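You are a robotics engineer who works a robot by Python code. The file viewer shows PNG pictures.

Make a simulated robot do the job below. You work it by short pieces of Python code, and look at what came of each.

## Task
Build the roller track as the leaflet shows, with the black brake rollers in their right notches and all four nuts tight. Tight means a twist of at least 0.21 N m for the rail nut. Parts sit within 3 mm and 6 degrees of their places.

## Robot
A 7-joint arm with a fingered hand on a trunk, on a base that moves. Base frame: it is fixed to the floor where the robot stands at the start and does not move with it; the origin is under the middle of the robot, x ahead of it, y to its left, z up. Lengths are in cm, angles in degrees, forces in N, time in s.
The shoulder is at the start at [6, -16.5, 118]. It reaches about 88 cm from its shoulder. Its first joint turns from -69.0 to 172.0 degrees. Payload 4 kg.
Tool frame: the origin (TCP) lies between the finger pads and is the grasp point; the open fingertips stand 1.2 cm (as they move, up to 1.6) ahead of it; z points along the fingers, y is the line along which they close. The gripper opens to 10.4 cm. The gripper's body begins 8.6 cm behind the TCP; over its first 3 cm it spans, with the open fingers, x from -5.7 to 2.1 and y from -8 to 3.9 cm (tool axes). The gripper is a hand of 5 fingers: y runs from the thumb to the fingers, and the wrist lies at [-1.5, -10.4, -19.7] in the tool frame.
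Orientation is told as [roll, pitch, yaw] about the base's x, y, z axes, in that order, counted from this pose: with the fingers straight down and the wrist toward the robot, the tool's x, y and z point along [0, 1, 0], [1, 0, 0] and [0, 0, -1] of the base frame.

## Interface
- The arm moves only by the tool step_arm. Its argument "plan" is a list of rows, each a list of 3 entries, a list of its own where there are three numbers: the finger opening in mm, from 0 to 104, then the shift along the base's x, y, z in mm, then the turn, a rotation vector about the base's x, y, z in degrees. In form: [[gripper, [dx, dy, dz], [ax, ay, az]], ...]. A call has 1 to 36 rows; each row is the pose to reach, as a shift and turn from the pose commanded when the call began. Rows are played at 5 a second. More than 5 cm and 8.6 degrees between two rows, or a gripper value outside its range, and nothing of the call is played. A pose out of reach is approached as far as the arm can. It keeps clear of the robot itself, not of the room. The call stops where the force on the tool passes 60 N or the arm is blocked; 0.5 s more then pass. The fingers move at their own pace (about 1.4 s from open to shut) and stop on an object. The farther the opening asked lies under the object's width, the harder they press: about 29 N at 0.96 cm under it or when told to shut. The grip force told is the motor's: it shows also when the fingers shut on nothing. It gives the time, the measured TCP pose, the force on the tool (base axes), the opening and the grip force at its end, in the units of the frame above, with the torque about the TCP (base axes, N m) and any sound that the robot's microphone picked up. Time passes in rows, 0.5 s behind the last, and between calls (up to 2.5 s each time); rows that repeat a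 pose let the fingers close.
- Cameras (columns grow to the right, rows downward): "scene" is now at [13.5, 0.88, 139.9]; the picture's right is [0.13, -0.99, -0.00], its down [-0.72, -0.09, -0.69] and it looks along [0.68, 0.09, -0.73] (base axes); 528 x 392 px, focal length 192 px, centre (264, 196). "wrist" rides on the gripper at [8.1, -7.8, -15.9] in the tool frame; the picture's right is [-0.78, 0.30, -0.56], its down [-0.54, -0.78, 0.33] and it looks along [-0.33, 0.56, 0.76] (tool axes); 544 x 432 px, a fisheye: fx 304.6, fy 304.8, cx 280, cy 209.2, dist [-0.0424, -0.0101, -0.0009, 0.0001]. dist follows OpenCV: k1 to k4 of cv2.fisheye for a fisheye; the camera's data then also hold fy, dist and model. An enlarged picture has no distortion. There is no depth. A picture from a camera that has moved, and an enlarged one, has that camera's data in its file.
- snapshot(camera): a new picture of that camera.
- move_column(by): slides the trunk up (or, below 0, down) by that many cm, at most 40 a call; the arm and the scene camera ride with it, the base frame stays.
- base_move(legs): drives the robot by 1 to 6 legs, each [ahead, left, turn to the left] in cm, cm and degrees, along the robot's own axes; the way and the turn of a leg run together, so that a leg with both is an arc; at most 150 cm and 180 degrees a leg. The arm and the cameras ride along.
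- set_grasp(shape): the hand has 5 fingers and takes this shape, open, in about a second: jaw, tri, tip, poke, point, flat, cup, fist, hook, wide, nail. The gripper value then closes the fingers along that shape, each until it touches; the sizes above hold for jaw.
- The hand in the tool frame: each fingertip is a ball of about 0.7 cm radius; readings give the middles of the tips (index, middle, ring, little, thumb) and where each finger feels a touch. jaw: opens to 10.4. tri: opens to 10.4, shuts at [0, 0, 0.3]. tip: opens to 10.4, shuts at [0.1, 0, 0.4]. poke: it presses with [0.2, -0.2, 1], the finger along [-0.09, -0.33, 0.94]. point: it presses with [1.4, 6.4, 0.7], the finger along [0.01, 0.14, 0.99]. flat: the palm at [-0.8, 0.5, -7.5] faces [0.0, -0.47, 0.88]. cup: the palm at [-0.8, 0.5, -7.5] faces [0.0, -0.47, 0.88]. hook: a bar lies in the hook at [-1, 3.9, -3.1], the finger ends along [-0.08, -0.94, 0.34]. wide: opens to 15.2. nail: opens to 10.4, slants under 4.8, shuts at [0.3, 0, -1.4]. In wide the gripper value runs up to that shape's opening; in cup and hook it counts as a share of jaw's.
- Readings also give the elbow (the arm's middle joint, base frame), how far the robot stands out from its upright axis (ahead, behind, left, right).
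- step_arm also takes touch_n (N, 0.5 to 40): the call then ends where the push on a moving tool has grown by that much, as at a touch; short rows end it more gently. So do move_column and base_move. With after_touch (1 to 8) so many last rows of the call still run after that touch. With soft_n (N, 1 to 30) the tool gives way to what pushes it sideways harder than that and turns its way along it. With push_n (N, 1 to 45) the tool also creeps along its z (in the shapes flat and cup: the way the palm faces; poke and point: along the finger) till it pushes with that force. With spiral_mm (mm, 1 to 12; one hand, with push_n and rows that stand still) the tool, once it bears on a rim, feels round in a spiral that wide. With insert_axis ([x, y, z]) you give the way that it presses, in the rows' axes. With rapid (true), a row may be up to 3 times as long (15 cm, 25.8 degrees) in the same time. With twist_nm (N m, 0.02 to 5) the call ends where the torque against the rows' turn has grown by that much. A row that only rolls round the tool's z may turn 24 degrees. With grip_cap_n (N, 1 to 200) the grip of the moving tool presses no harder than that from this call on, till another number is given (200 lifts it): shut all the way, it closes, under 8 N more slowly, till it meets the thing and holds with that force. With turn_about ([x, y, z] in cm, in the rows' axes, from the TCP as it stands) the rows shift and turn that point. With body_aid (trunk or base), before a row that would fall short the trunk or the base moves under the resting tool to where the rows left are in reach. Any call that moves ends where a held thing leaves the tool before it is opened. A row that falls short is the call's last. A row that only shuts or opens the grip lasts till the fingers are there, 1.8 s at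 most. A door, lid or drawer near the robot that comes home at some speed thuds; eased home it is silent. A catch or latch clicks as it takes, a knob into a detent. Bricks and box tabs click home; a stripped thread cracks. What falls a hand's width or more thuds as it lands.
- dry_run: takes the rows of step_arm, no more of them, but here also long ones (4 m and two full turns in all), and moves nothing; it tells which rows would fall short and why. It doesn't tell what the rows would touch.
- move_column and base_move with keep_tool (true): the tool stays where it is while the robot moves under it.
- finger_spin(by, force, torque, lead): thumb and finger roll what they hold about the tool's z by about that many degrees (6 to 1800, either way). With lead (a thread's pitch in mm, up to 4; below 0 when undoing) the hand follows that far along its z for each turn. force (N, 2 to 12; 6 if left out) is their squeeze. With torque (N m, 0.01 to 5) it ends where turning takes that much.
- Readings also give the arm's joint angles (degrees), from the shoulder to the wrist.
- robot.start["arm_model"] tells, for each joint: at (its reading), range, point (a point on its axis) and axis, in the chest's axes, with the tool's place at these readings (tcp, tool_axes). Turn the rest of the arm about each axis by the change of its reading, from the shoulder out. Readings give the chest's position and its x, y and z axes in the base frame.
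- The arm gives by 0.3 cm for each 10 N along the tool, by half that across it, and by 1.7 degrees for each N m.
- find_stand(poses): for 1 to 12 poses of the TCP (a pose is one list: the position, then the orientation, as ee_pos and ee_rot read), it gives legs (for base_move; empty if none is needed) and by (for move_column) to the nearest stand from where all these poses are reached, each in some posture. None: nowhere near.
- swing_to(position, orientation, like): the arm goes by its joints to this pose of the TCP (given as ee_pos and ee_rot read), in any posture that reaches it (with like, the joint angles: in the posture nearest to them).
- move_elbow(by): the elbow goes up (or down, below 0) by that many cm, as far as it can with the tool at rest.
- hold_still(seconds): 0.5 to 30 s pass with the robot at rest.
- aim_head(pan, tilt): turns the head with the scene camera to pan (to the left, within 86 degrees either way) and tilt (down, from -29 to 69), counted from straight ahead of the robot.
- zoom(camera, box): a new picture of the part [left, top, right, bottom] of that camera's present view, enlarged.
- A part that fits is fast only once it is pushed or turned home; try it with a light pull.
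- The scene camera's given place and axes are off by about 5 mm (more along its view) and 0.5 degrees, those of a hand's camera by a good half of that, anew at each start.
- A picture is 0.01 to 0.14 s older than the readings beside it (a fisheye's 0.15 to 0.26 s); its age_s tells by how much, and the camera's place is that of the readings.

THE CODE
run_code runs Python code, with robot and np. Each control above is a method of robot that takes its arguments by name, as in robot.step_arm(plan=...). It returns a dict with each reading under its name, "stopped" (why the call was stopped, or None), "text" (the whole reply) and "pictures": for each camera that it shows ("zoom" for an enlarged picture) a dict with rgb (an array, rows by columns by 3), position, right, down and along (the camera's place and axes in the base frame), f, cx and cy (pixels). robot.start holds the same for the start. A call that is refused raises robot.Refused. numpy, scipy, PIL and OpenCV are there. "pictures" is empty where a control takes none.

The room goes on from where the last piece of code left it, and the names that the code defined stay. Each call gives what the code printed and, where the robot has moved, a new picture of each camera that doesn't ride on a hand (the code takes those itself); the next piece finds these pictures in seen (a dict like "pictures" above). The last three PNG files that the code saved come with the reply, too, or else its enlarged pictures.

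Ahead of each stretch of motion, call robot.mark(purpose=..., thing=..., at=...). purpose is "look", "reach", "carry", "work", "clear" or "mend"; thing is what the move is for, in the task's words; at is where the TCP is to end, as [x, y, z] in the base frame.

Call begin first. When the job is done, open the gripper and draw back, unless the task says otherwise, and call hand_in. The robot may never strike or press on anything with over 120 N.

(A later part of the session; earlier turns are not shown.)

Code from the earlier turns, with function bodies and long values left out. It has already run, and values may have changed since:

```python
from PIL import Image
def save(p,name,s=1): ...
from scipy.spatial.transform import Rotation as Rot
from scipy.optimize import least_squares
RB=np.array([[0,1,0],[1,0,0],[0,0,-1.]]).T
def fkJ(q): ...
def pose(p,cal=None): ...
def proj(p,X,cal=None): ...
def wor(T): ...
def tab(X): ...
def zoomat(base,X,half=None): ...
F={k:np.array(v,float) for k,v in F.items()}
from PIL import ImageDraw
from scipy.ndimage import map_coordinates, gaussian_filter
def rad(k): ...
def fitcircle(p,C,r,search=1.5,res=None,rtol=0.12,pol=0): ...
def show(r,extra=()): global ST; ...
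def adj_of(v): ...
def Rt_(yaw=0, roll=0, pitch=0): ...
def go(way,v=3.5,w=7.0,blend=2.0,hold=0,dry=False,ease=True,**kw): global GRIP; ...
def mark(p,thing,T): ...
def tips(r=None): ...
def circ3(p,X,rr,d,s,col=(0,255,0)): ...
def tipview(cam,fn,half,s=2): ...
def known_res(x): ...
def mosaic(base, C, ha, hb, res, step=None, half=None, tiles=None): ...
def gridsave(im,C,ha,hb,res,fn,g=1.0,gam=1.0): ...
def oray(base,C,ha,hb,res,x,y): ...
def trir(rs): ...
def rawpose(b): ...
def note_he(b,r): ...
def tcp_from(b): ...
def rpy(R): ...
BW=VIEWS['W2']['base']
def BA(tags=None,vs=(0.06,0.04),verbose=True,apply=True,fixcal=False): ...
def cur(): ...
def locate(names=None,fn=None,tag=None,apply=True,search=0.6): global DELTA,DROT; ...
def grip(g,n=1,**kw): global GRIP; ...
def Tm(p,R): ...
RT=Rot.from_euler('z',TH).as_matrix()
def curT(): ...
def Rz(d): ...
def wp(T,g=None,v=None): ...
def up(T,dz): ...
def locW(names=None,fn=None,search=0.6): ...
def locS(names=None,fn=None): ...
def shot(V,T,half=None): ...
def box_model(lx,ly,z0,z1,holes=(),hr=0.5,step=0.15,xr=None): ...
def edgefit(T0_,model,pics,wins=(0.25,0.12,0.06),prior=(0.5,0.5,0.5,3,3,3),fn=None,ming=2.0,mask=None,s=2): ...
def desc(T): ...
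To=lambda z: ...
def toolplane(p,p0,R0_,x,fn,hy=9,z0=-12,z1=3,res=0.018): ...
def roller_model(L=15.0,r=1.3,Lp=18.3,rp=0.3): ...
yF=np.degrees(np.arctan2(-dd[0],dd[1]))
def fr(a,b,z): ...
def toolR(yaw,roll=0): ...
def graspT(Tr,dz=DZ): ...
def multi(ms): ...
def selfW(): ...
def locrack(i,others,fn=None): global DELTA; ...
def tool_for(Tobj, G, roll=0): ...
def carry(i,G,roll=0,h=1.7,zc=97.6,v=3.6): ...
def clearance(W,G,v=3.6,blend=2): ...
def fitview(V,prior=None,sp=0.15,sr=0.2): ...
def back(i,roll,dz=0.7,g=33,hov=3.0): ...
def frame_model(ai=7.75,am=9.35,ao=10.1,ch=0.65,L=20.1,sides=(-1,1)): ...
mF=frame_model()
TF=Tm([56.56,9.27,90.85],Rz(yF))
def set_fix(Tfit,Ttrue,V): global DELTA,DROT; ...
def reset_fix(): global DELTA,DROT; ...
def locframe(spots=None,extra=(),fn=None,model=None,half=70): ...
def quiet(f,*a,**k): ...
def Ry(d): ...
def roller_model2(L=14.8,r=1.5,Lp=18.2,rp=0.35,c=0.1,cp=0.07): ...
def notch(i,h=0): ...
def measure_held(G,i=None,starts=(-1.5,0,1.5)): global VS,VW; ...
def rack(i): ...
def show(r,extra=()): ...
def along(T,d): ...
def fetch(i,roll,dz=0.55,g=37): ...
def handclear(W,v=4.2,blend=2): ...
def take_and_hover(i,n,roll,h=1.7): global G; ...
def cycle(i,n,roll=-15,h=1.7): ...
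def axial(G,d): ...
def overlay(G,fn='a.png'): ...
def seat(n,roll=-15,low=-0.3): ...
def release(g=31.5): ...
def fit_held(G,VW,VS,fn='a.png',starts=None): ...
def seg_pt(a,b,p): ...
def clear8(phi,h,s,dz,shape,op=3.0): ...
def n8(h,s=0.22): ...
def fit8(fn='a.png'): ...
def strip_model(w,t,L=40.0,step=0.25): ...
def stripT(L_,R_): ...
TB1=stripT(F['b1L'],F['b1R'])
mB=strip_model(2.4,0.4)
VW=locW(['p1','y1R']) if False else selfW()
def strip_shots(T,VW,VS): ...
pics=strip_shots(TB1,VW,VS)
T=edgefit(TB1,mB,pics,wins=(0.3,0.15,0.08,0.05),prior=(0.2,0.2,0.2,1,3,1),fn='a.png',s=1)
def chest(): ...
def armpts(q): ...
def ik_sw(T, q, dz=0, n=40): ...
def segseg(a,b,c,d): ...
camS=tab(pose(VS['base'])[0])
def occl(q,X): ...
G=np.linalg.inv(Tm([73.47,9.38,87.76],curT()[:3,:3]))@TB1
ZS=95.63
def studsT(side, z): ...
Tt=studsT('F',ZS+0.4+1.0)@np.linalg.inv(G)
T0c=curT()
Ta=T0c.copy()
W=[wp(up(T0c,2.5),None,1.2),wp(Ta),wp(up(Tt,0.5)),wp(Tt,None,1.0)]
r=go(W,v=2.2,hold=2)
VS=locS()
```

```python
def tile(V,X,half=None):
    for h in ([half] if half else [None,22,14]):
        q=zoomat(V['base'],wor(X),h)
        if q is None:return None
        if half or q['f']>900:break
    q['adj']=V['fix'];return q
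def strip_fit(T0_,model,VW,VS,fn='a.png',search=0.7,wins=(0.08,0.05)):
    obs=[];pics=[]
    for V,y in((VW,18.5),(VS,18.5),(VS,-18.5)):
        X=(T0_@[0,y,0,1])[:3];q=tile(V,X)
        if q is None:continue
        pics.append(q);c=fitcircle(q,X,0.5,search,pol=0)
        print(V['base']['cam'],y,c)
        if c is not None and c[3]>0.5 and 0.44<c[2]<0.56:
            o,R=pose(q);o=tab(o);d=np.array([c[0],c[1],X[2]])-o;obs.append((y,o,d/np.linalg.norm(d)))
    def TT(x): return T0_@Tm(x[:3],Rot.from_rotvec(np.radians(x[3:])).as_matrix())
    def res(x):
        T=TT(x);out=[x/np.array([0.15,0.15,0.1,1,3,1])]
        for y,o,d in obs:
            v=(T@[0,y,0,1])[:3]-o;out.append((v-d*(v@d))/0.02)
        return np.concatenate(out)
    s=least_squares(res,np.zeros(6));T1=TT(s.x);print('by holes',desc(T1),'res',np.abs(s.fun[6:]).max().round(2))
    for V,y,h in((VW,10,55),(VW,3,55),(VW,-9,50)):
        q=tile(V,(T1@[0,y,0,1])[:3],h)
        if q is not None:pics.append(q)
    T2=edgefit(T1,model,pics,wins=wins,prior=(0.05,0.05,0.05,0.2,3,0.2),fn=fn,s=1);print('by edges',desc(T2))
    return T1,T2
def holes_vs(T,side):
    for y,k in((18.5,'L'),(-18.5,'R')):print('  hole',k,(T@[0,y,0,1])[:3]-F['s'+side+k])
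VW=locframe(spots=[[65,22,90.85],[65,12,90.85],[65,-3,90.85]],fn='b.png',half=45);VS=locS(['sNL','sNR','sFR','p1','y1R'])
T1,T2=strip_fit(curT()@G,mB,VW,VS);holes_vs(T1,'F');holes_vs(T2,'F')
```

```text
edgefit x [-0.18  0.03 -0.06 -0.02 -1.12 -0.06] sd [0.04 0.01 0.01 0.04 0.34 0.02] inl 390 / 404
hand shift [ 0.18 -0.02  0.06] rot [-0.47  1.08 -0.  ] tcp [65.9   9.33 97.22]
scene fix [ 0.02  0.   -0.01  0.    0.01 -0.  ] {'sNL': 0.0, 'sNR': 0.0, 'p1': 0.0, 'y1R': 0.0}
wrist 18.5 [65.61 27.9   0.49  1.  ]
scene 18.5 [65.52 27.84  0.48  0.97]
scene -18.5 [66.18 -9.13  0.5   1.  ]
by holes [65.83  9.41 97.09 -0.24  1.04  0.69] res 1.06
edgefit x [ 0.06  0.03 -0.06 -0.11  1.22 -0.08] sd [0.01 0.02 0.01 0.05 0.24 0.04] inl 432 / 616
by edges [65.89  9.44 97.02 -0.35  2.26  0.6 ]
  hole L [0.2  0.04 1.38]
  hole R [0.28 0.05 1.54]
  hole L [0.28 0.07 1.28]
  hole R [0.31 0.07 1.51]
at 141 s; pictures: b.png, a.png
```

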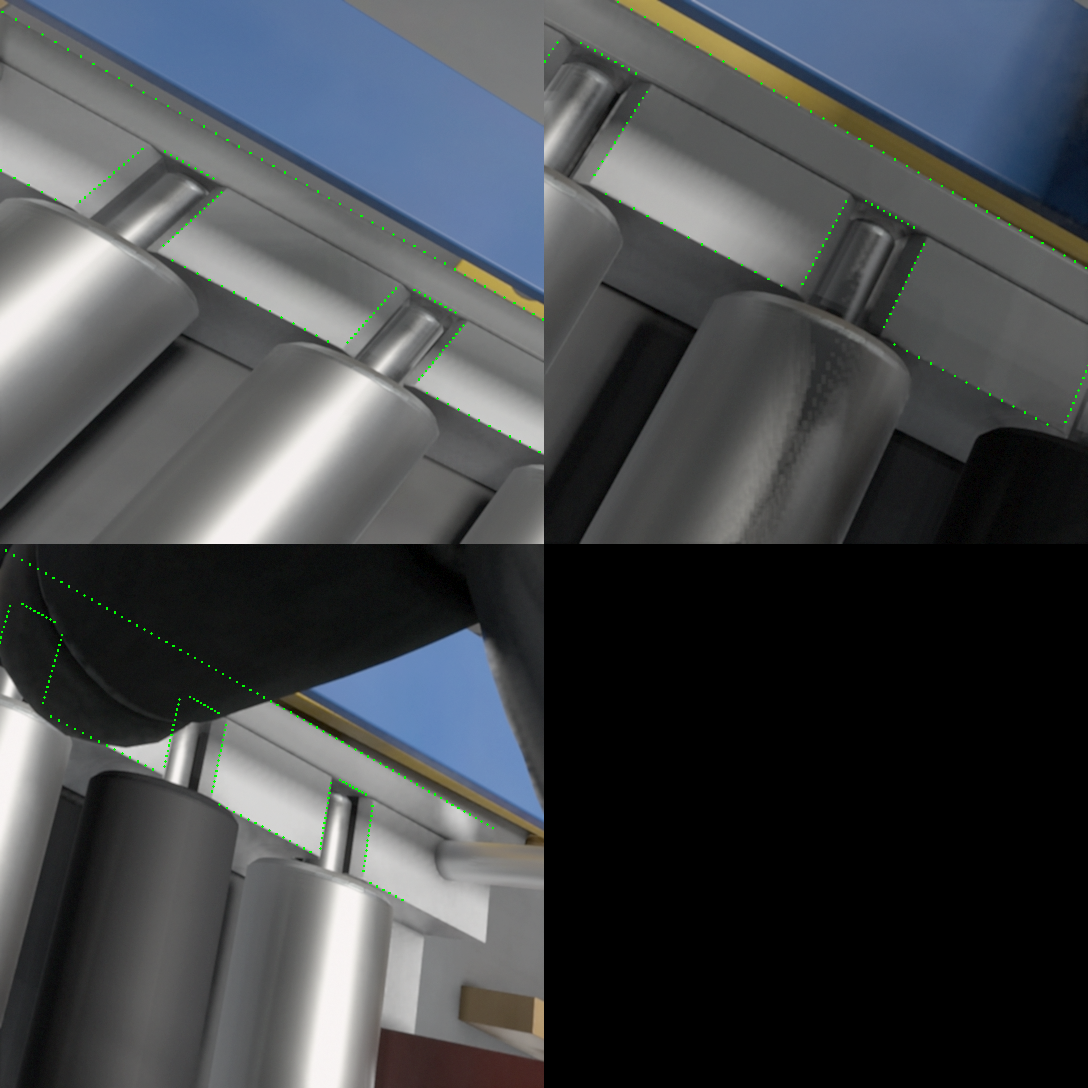

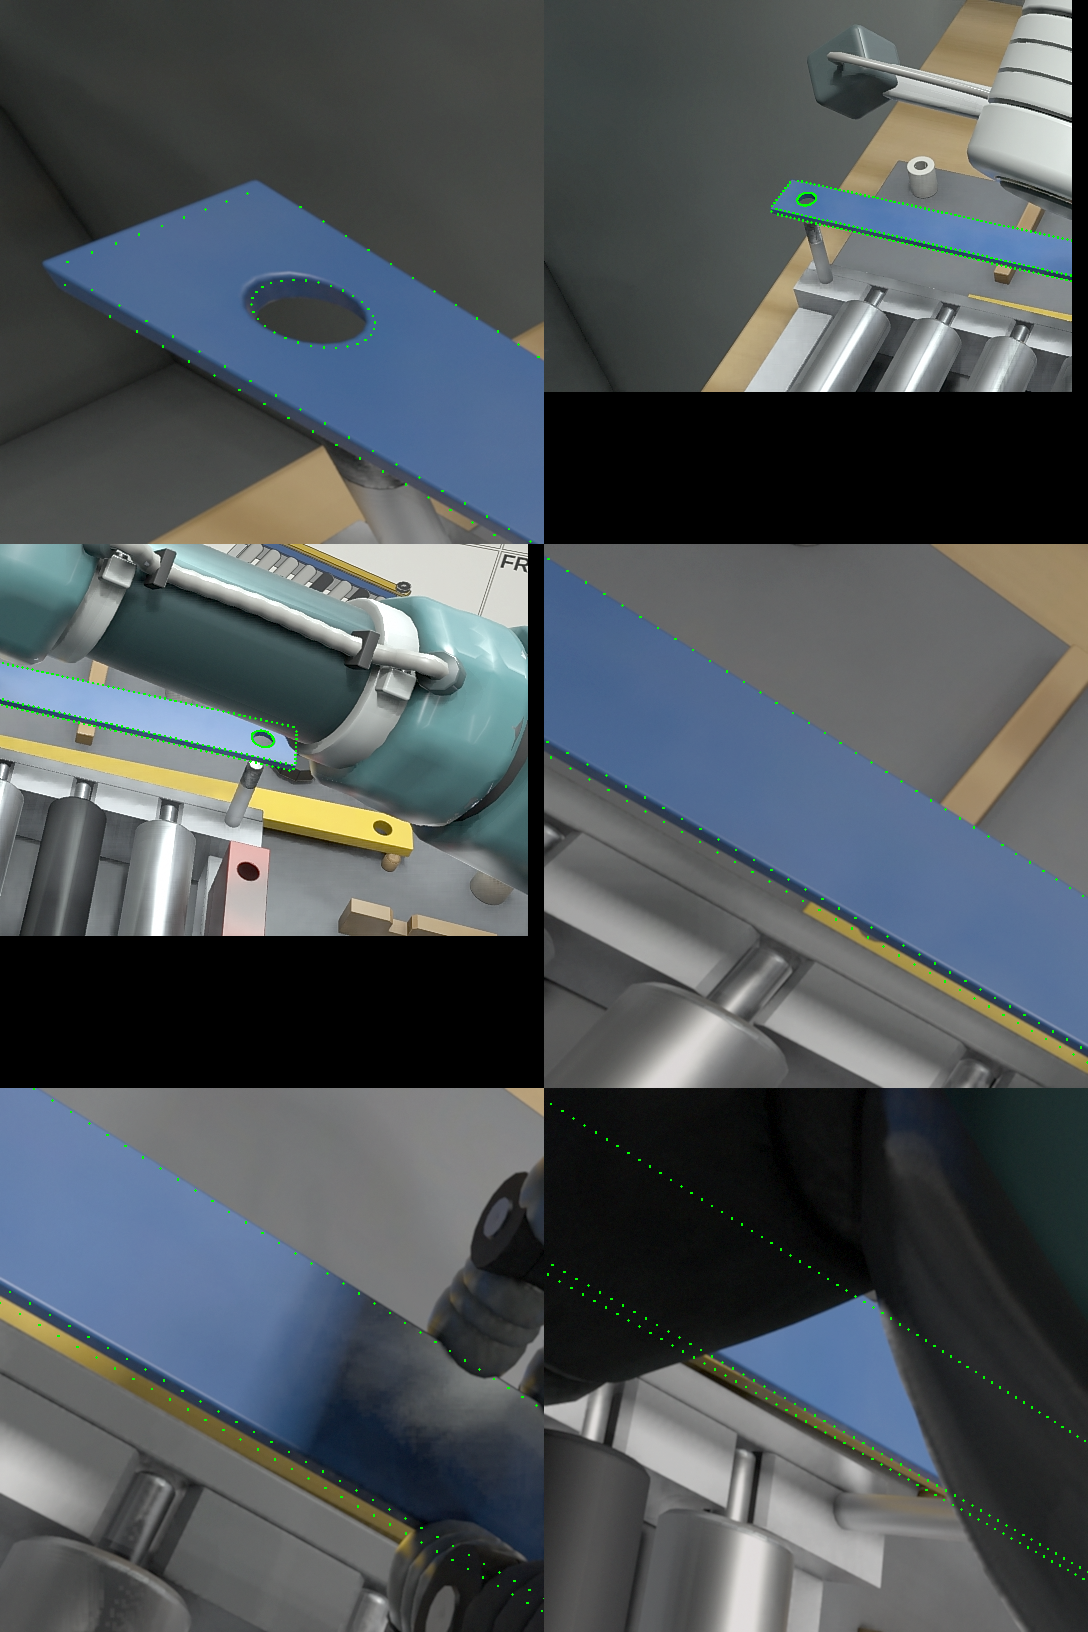

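```python
def edgefit(T0_,model,pics,wins=(0.25,0.12,0.06),prior=(0.5,0.5,0.5,3,3,3),fn=None,ming=2.0,mask=None,s=2,sig=0.06):
    T=T0_.copy();x=np.zeros(6)
    def TT(x): return T0_@Tm(x[:3],Rot.from_rotvec(np.radians(x[3:])).as_matrix())
    ims=[gaussian_filter(np.asarray(p['rgb']).astype(np.float32),(0.9,0.9,0)) for p in pics]
    for win in wins:
        T=TT(x);M=[]
        for p,im in zip(pics,ims):
            o,R=pose(p);c=(np.linalg.inv(T)@np.r_[tab(o),1])[:3];P,D=model(c)
            Pw=wor(P@T[:3,:3].T+T[:3,3]);Dw=wor(D@T[:3,:3].T);uv=proj(p,Pw);t=proj(p,Pw+0.01*Dw)-uv;t/=np.linalg.norm(t,axis=1)[:,None];n=np.c_[-t[:,1],t[:,0]]
            sc=p['f']/((Pw-o)@R[:,2]);h,w=im.shape[:2];ok=(uv[:,0]>3)&(uv[:,0]<w-3)&(uv[:,1]>3)&(uv[:,1]<h-3)&(sc>0)
            if mask is not None: ok&=mask(p,Pw)
            P,uv,n,sc=P[ok],uv[ok],n[ok],sc[ok]
            if len(P)==0:M.append(None);continue
            ss=np.linspace(-1,1,41)[None]*np.maximum(win*sc,2.5)[:,None];xs=uv[:,0:1]+ss*n[:,0:1]-0.5;ys=uv[:,1:2]+ss*n[:,1:2]-0.5
            pr=np.stack([map_coordinates(im[...,k],[ys,xs],order=1,mode='nearest') for k in range(3)],-1)
            g=np.linalg.norm(np.gradient(pr,axis=1),axis=-1)/(ss[:,1:2]-ss[:,0:1])
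            j=g.argmax(1);mx=g.max(1);Wt=np.clip(g-0.7*mx[:,None],0,None)*(np.abs(np.arange(41)[None]-j[:,None])<9);sp=(Wt*ss).sum(1)/(Wt.sum(1)+1e-9)
            ok=(j>1)&(j<39)&(mx>ming)
            M.append((P[ok],(uv+sp[:,None]*n)[ok],n[ok],sc[ok]))
        cs=max(0.015,win*0.2)
        def raw(x):
            T=TT(x);return np.concatenate([((proj(p,wor(m[0]@T[:3,:3].T+T[:3,3]))-m[1])*m[2]).sum(1)/m[3] for p,m in zip(pics,M) if m is not None]+[[]])
        def res(x):
            r=raw(x);return np.r_[x/np.array(prior),np.sign(r)*cs*np.sqrt(np.log1p((r/cs)**2))/sig]
        sol=least_squares(res,x);x=sol.x
    T=TT(x);sd=np.sqrt(np.diag(np.linalg.inv(sol.jac.T@sol.jac)));r=raw(x)
    print('edgefit x',x,'sd',sd,'inl',int((np.abs(r)<0.03).sum()),'/',len(r))
    if fn:
        out=[]
        for p in pics:
            o,R=pose(p);c=(np.linalg.inv(T)@np.r_[tab(o),1])[:3];P,D=model(c);uv=proj(p,wor(P@T[:3,:3].T+T[:3,3]))
            I=Image.fromarray((255*(np.asarray(p['rgb'])/255.)**0.7).astype(np.uint8));I=I.resize((I.width*s,I.height*s),Image.BICUBIC);d=ImageDraw.Draw(I)
            for u,v in uv*s:
                if abs(u)<5000 and abs(v)<5000:d.ellipse([u-1,v-1,u+0.5,v+0.5],fill=(0,255,0))
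            out.append(I)
        cols=min(2 if len(out)<5 else 3,len(out));rows=(len(out)+cols-1)//cols;cw=544*s;S=Image.new('RGB',(cols*cw,rows*cw))
        for i,I in enumerate(out):S.paste(I,((i%cols)*cw,(i//cols)*cw))
        if S.width>1700:S=S.resize((1600,int(S.height*1600/S.width)),Image.LANCZOS)
        S.save(fn)
    return T
def circ_model(r,n=40):
    t=np.linspace(0,2*np.pi,n,endpoint=False);P=np.c_[r*np.cos(t),r*np.sin(t),0*t];D=np.c_[-np.sin(t),np.cos(t),0*t];return lambda cam:(P,D)
def loc(spots=(),feats=(),extra=(),fn=None,half=50,model=None,wins=(0.25,0.12,0.07,0.05)):
    reset_fix();V=selfW();p=cur()[0];O=Tm(p,Rz(yF));pics=[]
    for s_ in spots:
        q=tile(V,s_,half)
        if q is not None:pics.append(q)
    ms=[(m,np.linalg.inv(O)@T) for m,T in extra]
    if model is not False:ms.append((model or mF,np.linalg.inv(O)@TF))
    for k in feats:
        q=tile(V,F[k])
        if q is not None:pics.append(q);ms.append((circ_model(rad(k)),np.linalg.inv(O)@Tm(F[k],np.eye(3))))
    T=edgefit(O,multi(ms),pics,wins=wins,prior=(0.08,0.08,0.08,0.12,0.12,0.12),fn=fn,s=1)
    return set_fix(T,O,V)
VW=loc([[65,22,90.85],[65,12,90.85],[65,-3,90.85]],['p1'],fn='b.png',half=45)
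T1,T2=strip_fit(curT()@G,mB,VW,VS);holes_vs(T1,'F')
pics=[tile(VW,(T1@[0,y,0,1])[:3],h) for y,h in((18.5,14),(10,40),(3,40),(-9,40))]+[tile(VS,(T1@[0,y,0,1])[:3],44) for y in(15,-15)]
for ro in(-15,-10,-5,0,5):
    T,txt=quiet(edgefit,T1@Tm([0,0,0],Ry(ro)),mB,pics,wins=(0.06,0.04),prior=(0.05,0.05,0.05,0.2,3,0.2));print(ro,txt[-14:-1],desc(T))
```

```text
edgefit x [-0.05  0.02 -0.07  0.    0.02 -0.03] sd [0.01 0.01 0.01 0.05 0.08 0.03] inl 422 / 446
hand shift [ 0.05 -0.02  0.07] rot [-0.06  0.02 -0.03] tcp [65.77  9.33 97.23]
wrist 18.5 [65.49 27.9   0.49  1.  ]
scene 18.5 [65.52 27.84  0.48  0.96]
scene -18.5 [66.17 -9.13  0.5   0.96]
by holes [65.87  9.34 97.03  0.32 -0.1   1.24] res 1.22
edgefit x [-0.02  0.01  0.02 -0.04  2.   -0.03] sd [0.01 0.02 0.02 0.07 0.29 0.05] inl 568 / 741
by edges [65.86  9.35 97.05  0.28  1.9   1.22]
  hole L [ 0.06 -0.03  1.5 ]
  hole R [ 0.49 -0.02  1.3 ]
-15 inl 249 / 329 [ 65.85   9.35  97.01   0.31 -15.43   1.11]
-10 inl 251 / 330 [ 65.87   9.35  96.99   0.3  -14.51   1.11]
-5 inl 536 / 718 [65.86  9.35 97.04  0.26  1.83  1.21]
0 inl 540 / 726 [65.86  9.35 97.04  0.27  1.91  1.21]
5 inl 541 / 719 [65.86  9.35 97.04  0.28  1.98  1.22]
at 141 s; pictures: b.png, a.png
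```

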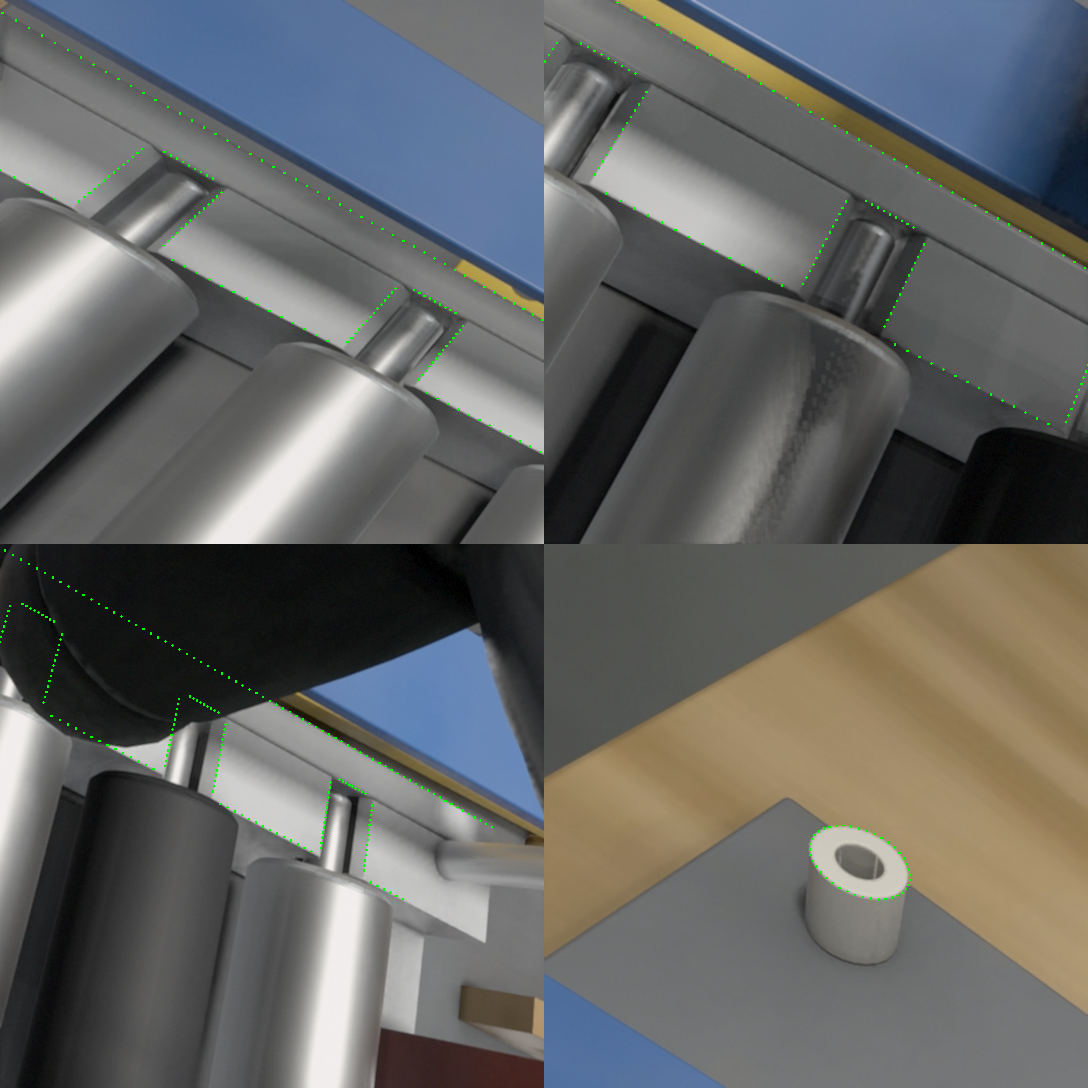

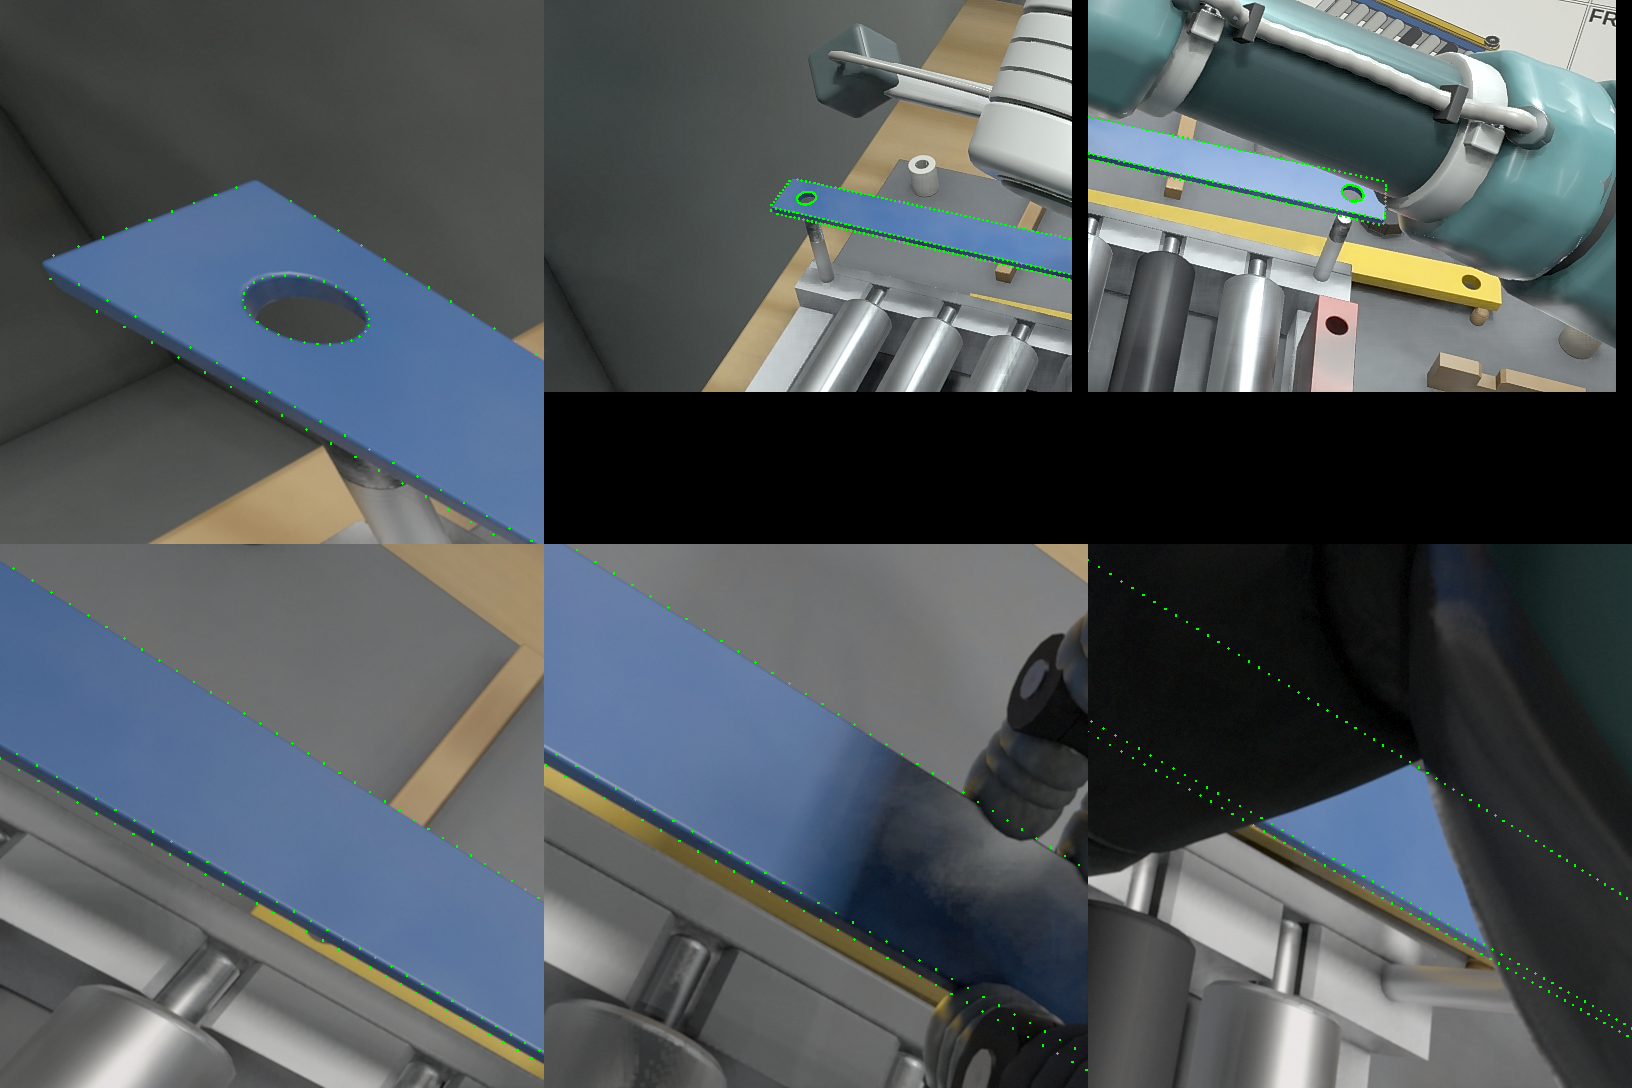

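```python
def hold_strip(T): 
    global G
    G=np.linalg.inv(curT())@T;print('in hand',G[:3,3],desc(Tm([0,0,0],RB@G[:3,:3]))[3:])
hold_strip(T2)
r=go([wp(studsT('F',ZS+0.4+0.35)@np.linalg.inv(G),None,0.3)],w=0.5,blend=1,hold=2)
def meas_strip(side,model,feats=('p1',),sf=('sNL','sNR','sFL','sFR','p1','y1R')):
    global VW,VS
    a=65 if side=='F' else 48.5
    VW=loc([[a,22,90.85],[a,12,90.85],[a,-3,90.85]],feats,fn='b.png',half=45);VS=locS([k for k in sf if k[:2]!='s'+side])
    T1,T2=strip_fit(curT()@G,model,VW,VS);holes_vs(T2,side);hold_strip(T2);return T2
T2=meas_strip('F',mB)
```

```text
in hand [0.02 0.08 0.18] [0.25 1.98 0.82]
| stopped: None | tab [65.43  9.35 96.61] rot [-0.2 -2.   0.1] F [ 0.54  0.54 -1.1 ] M [ 0.01 -0.01  0.01] open 2.19 grip 18.4 q [69.8, 19.2, -71.5, 111.2, 34.7, -107.6, 83.9]
    mean force: [0.29, 0.38, -1.02]
    touch: [[0.77, 1.25, 0.33], [-0.87, 1.33, 0.35], -, -, [-0.07, -1.14, 0.21]]
    joints allow a turn about the tool's z of: [90.0, -240.0]
    by camera [65.31  9.4  96.53] [-0.14 -1.95  0.06]
edgefit x [-0.02 -0.01 -0.   -0.   -0.01  0.08] sd [0.01 0.01 0.01 0.05 0.08 0.03] inl 362 / 386
hand shift [0.02 0.01 0.  ] rot [-0.02 -0.02 -0.06] tcp [65.4   9.39 96.57]
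scene fix [ 0.02  0.   -0.    0.    0.    0.01] {'sNL': 0.0, 'sNR': 0.0, 'p1': 0.0}
wrist 18.5 [65.14 27.85  0.49  1.  ]
scene 18.5 [65.11 27.78  0.49  0.96]
scene -18.5 [65.12 -9.62  0.42  0.42]
by holes [65.47  9.32 96.39  0.05  0.01  1.07] res 1.27
edgefit x [-0.    0.03  0.04 -0.19  0.73 -0.07] sd [0.02 0.02 0.02 0.1  0.42 0.07] inl 454 / 682
by edges [65.47  9.35 96.43 -0.14  0.74  1.  ]
  hole L [-0.27 -0.01  0.76]
  hole R [ 0.01 -0.01  0.85]
in hand [-0.03  0.07  0.15] [0.06 2.71 1.  ]
at 143 s; pictures: scene, b.png, a.png
```

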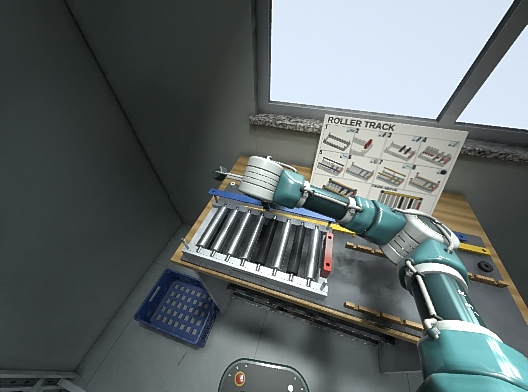

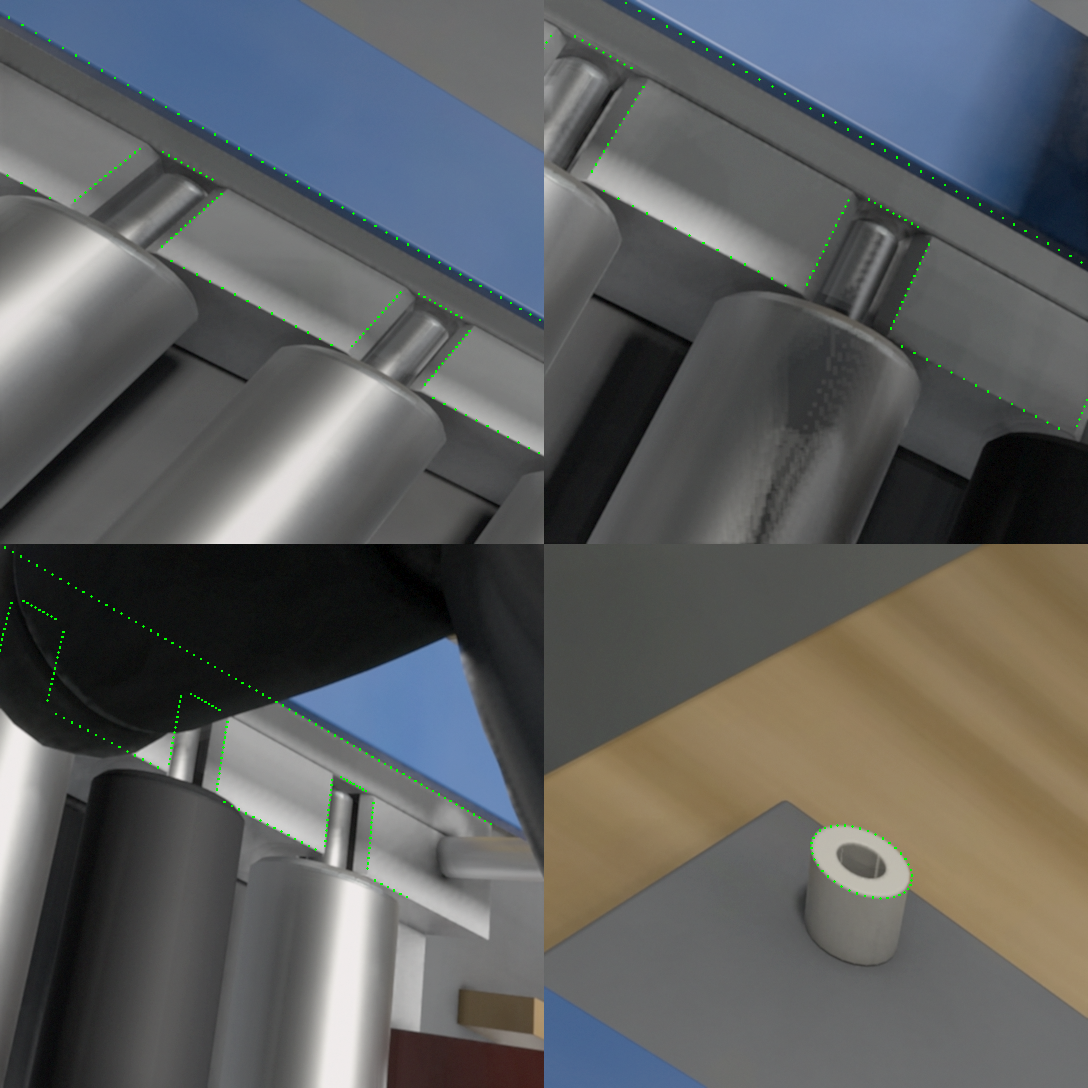

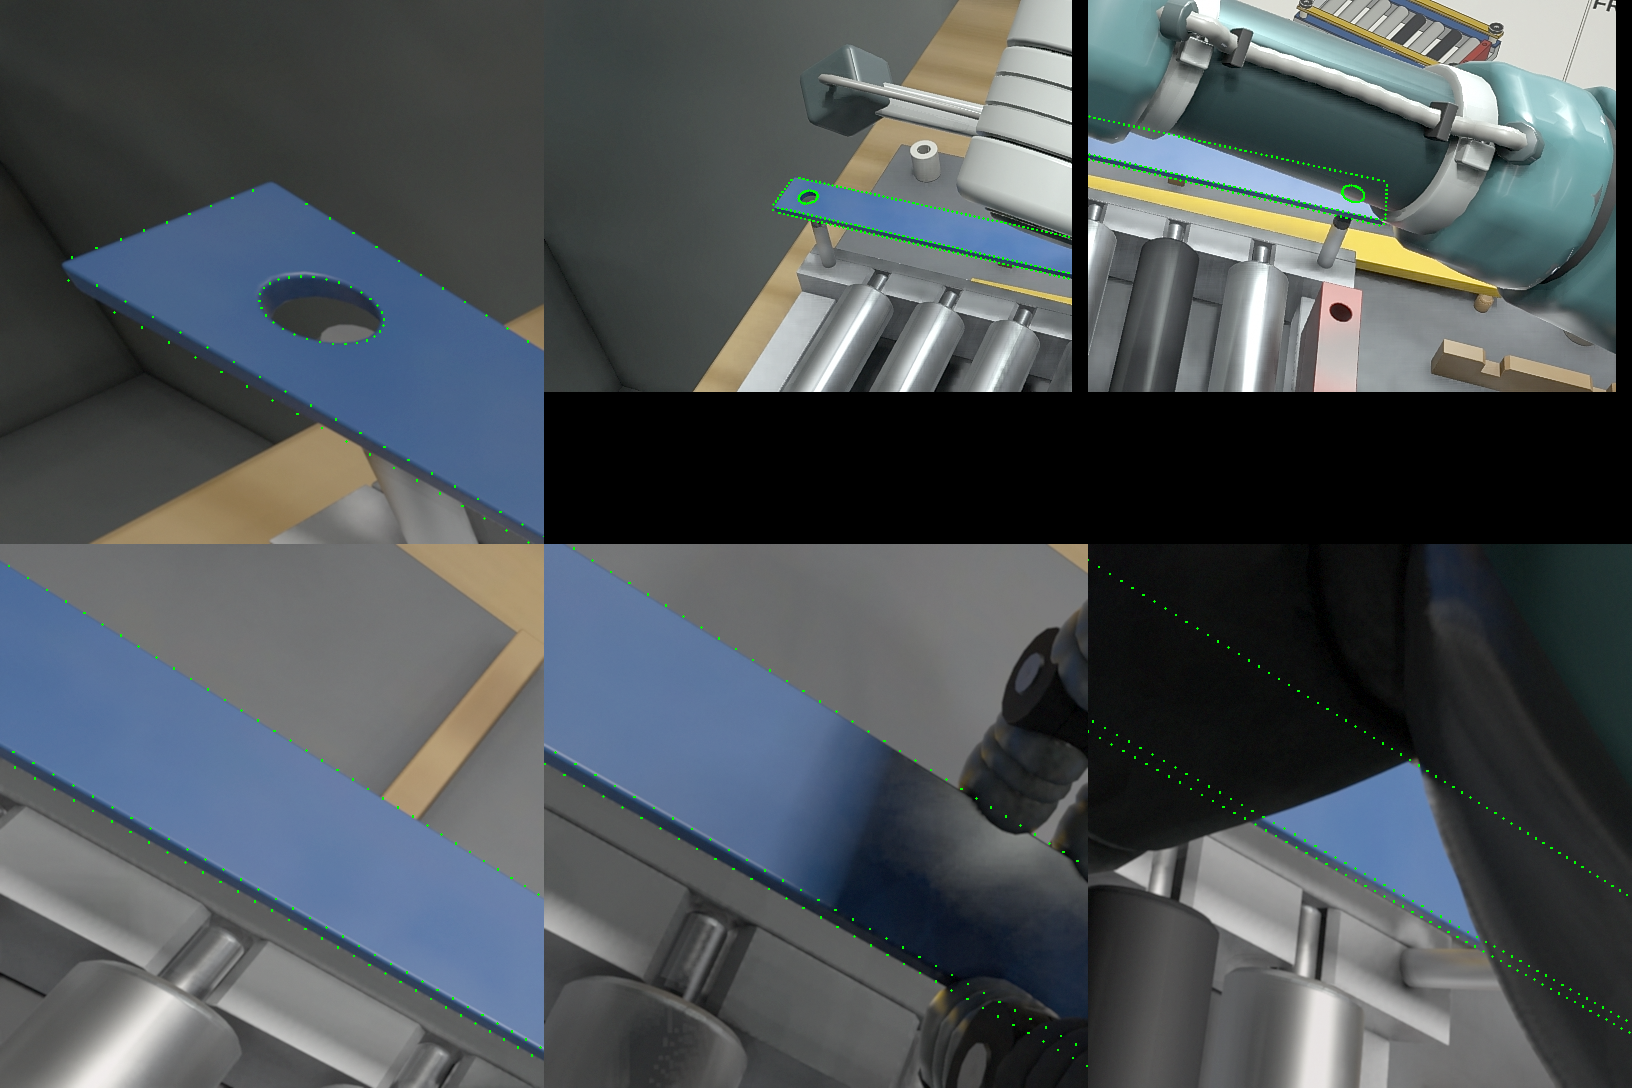

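```python
Gi=np.linalg.inv(G)
r=go([wp(studsT('F',ZS+0.4+0.2)@Gi,None,0.1),wp(studsT('F',ZS+0.4+0.15)@Gi,None,0.05),wp(studsT('F',ZS-0.2)@Gi,None,0.2)],w=0.3,ease=False,touch_n=5,hold=1)
def look_ends(side,fn='a.png',z=95.6):
    global VS
    VW=selfW();VS=locS([k for k in ('sNL','sNR','sFL','sFR','p1','y1R','y2L') if k[:2]!='s'+side]);out=[]
    for V,k,h in((VW,'L',14),(VS,'L',22),(VS,'R',22),(VW,'R',30)):
        X=F['s'+side+k].copy();X[2]=z;q=tile(V,X,h)
        if q is not None:out.append(Image.fromarray((255*(q['rgb']/255.)**0.7).astype(np.uint8)))
    S=Image.new('RGB',(1088,1088))
    for i,I in enumerate(out):S.paste(I,((i%2)*544,(i//2)*544))
    S.save(fn)
look_ends('F')
```

```text
| stopped: None | tab [65.7   9.34 95.55] rot [-0.1 -2.4 -0.6] F [ 0.43 -1.35  0.7 ] M [ 0.02  0.   -0.04] open 2.17 grip 18.4 q [68.9, 19.3, -72.3, 110.8, 33.1, -106.7, 84.5]
    touch: [[0.88, 1.31, 0.22], [-0.8, 1.32, 0.28], -, -, [-0.05, -1.08, 0.21]]
    joints allow a turn about the tool's z of: [90.0, -240.0]
    by camera [65.61  9.35 95.52] [ 0.04 -2.31 -0.52]
scene fix [ 0.02  0.02 -0.01  0.    0.    0.01] {'sNL': 0.0, 'sNR': 0.0, 'p1': 0.0}
at 145 s; pictures: scene, a.png
```

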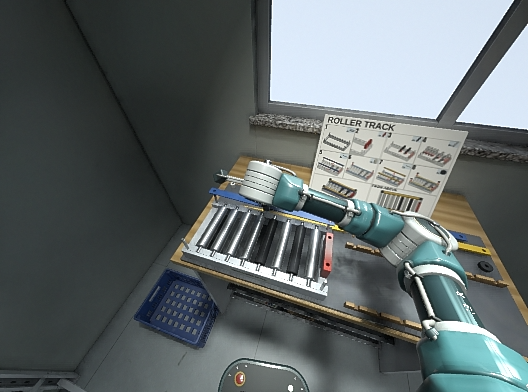

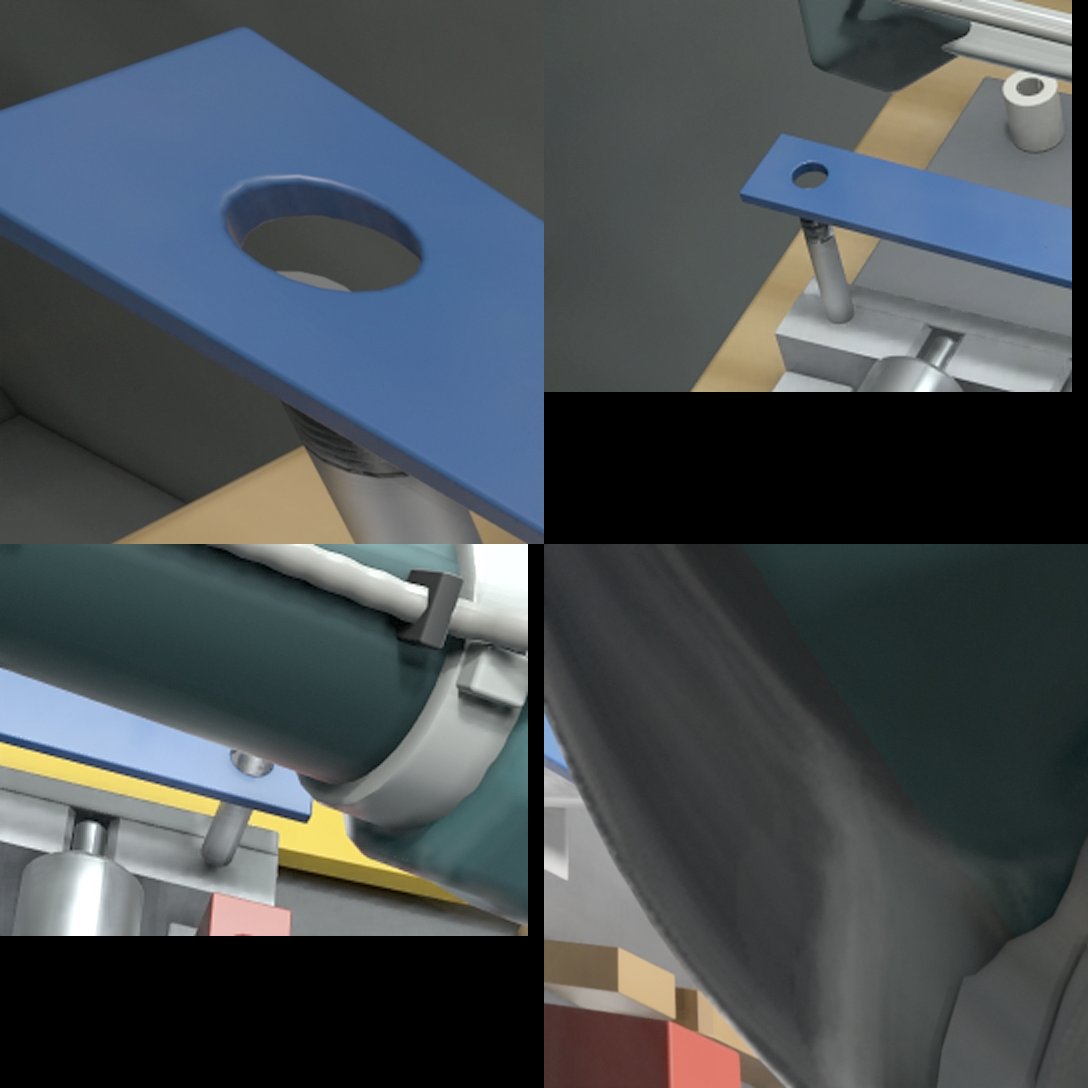

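```python
VW=loc([[65,22,90.85],[65,12,90.85],[65,-3,90.85]],['p1'],half=45)
def hole3(X,search=0.7,Vs=None):
    rs=[]
    for V in Vs or (VW,VS):
        q=tile(V,X);c=fitcircle(q,X,0.5,search,pol=0);print(c)
        o,R=pose(q);d=wor([c[0],c[1],X[2]])-o;rs.append((o,d/np.linalg.norm(d)))
    return trir(rs)
X,e=hole3(F['sFL']+[0.2,0,0.4]);print(X-F['sFL'],e)
```

```text
edgefit x [ 0.01 -0.07 -0.09 -0.02  0.01  0.03] sd [0.01 0.01 0.01 0.05 0.08 0.03] inl 359 / 377
hand shift [-0.01  0.07  0.09] rot [-0.03 -0.07 -0.07] tcp [65.64  9.41 95.62]
[65.74 27.97  0.5   0.93]
[65.78 27.92  0.49  0.92]
[ 0.21 -0.05  0.59] 0.01
at 145 s; pictures: 826_zoom.png, 827_zoom.png, 828_zoom.png
```

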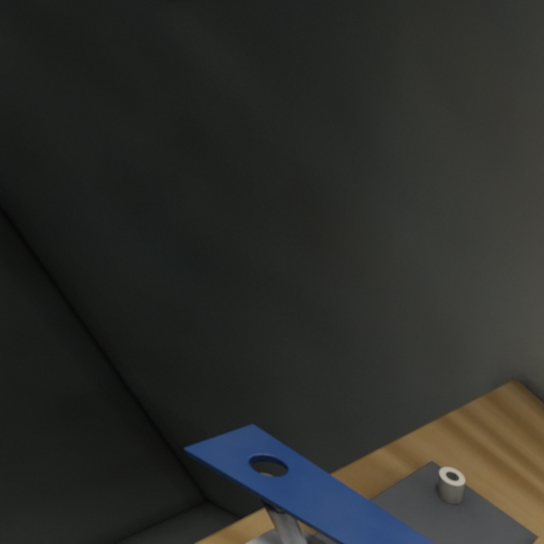

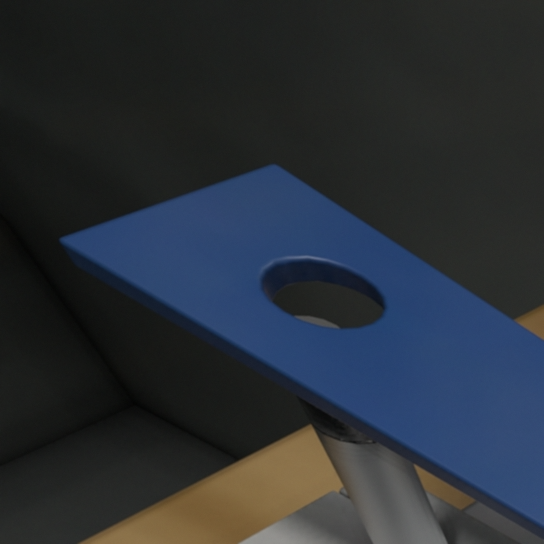

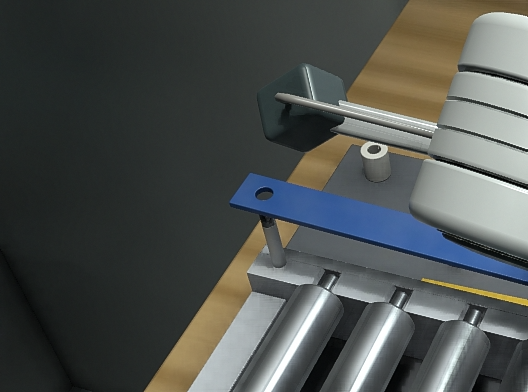

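```python
def T_holes(L_,R_,roll=0):
    y=(L_-R_)/np.linalg.norm(L_-R_);x=np.cross(y,[0,0,1]);x/=np.linalg.norm(x);return Tm((L_+R_)/2,np.c_[x,y,np.cross(x,y)]@Ry(roll))
sL,sR=F['sFL'],F['sFR']
Tn=T_holes(sL+[0.27,0,0.5],sR+[0,0,-0.85]);G=np.linalg.inv(curT())@Tn;Gi=np.linalg.inv(G);print(G[:3,3])
r=go([wp(T_holes(sL+[0,0,0.5],sR+[0,0,-0.85])@Gi,None,0.07),wp(T_holes(sL+[0,0,-0.5],sR+[0,0,-1.1])@Gi,None,0.17)],w=0.35,ease=False,touch_n=5,hold=1)
look_ends('F')
```

```text
[-0.05  0.08  0.17]
| stopped: None | tab [65.38  9.37 95.  ] rot [-1.3 -2.6  0.1] F [ 0.15 -0.17 -0.9 ] M [-0.   -0.01  0.01] open 2.16 grip 18.2 q [68.7, 19.0, -73.4, 110.7, 32.4, -107.0, 84.0]
    touch: [[0.82, 1.31, 0.29], [-0.81, 1.3, 0.39], -, -, [-0.05, -1.08, 0.2]]
    joints allow a turn about the tool's z of: [90.0, -240.0]
    by camera [65.33  9.35 94.88] [-1.31 -2.67  0.05]
scene fix [ 0.01  0.01 -0.    0.   -0.    0.  ] {'sNL': 0.0, 'sNR': 0.0}
at 147 s; pictures: scene, a.png
```

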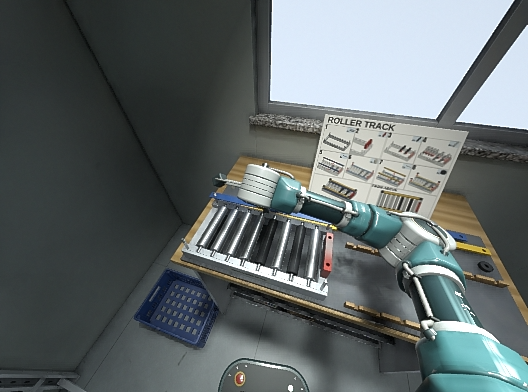

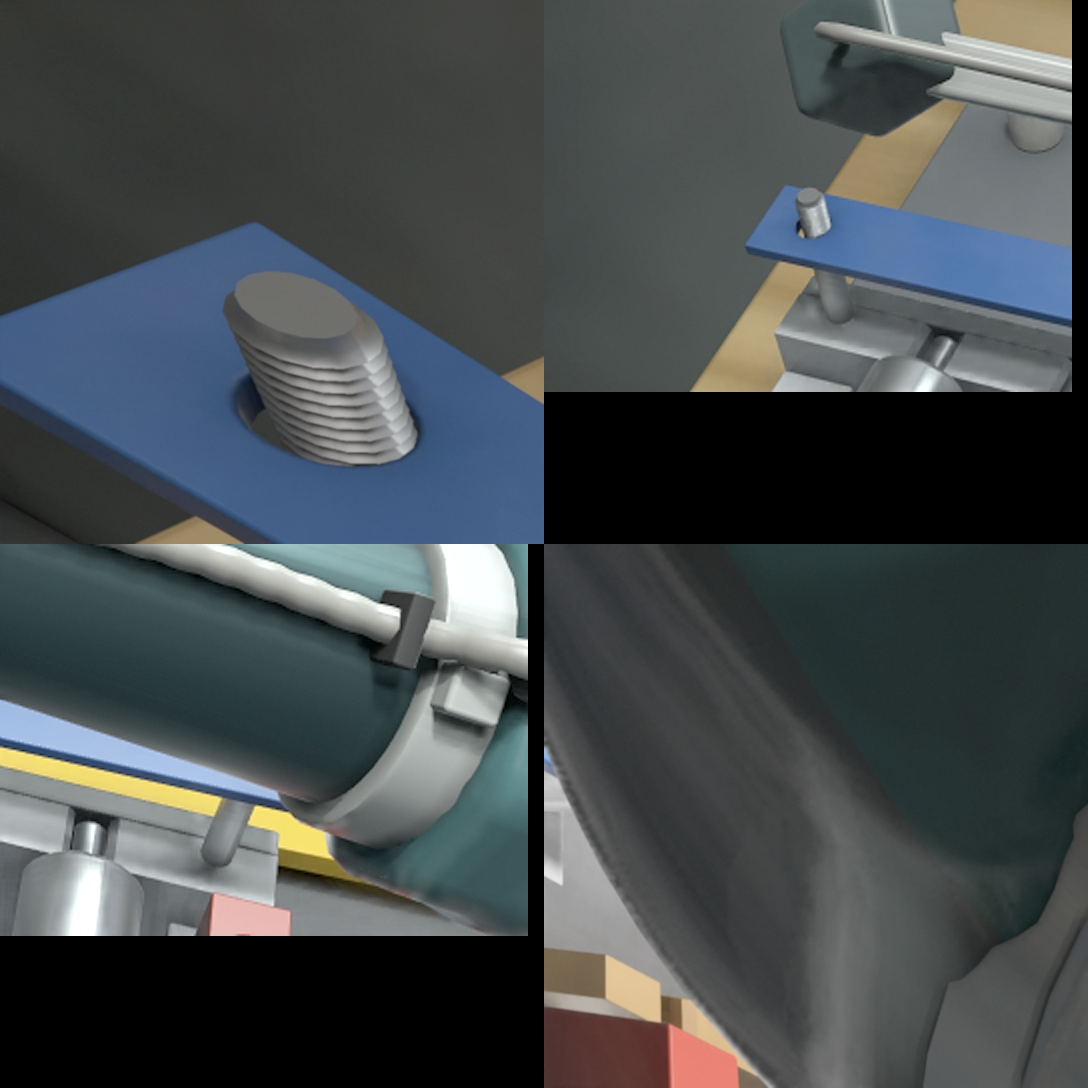

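```python
T0c=curT();Ta=T0c.copy();Ta[:3,3]=[65.5,9.32,94.0];Tb=Ta.copy();Tb[2,3]=91.45
r=go([wp(Ta,None,0.5),wp(Tb,None,0.5)],ease=False,touch_n=5)
look_ends('F',z=92)
```

```text
| stopped: None | tab [65.68  9.55 91.53] rot [-1.2 -2.7  0.1] F [-0.65 -0.28 -0.6 ] M [-0.03  0.    0.01] open 2.15 grip 17.6 q [65.5, 19.6, -75.6, 109.6, 28.8, -103.6, 84.6]
    touch: [[0.75, 1.19, 0.23], [-0.86, 1.14, 0.32], -, -, [0.06, -1.2, 0.21]]
    joints allow a turn about the tool's z of: [90.0, -240.0]
    by camera [65.53  9.37 91.49] [-1.27 -2.72  0.12]
scene fix [ 0.02  0.01 -0.    0.    0.01  0.  ] {'sNL': 0.0, 'sNR': 0.0, 'p1': 0.0}
at 149 s; pictures: scene, a.png
```

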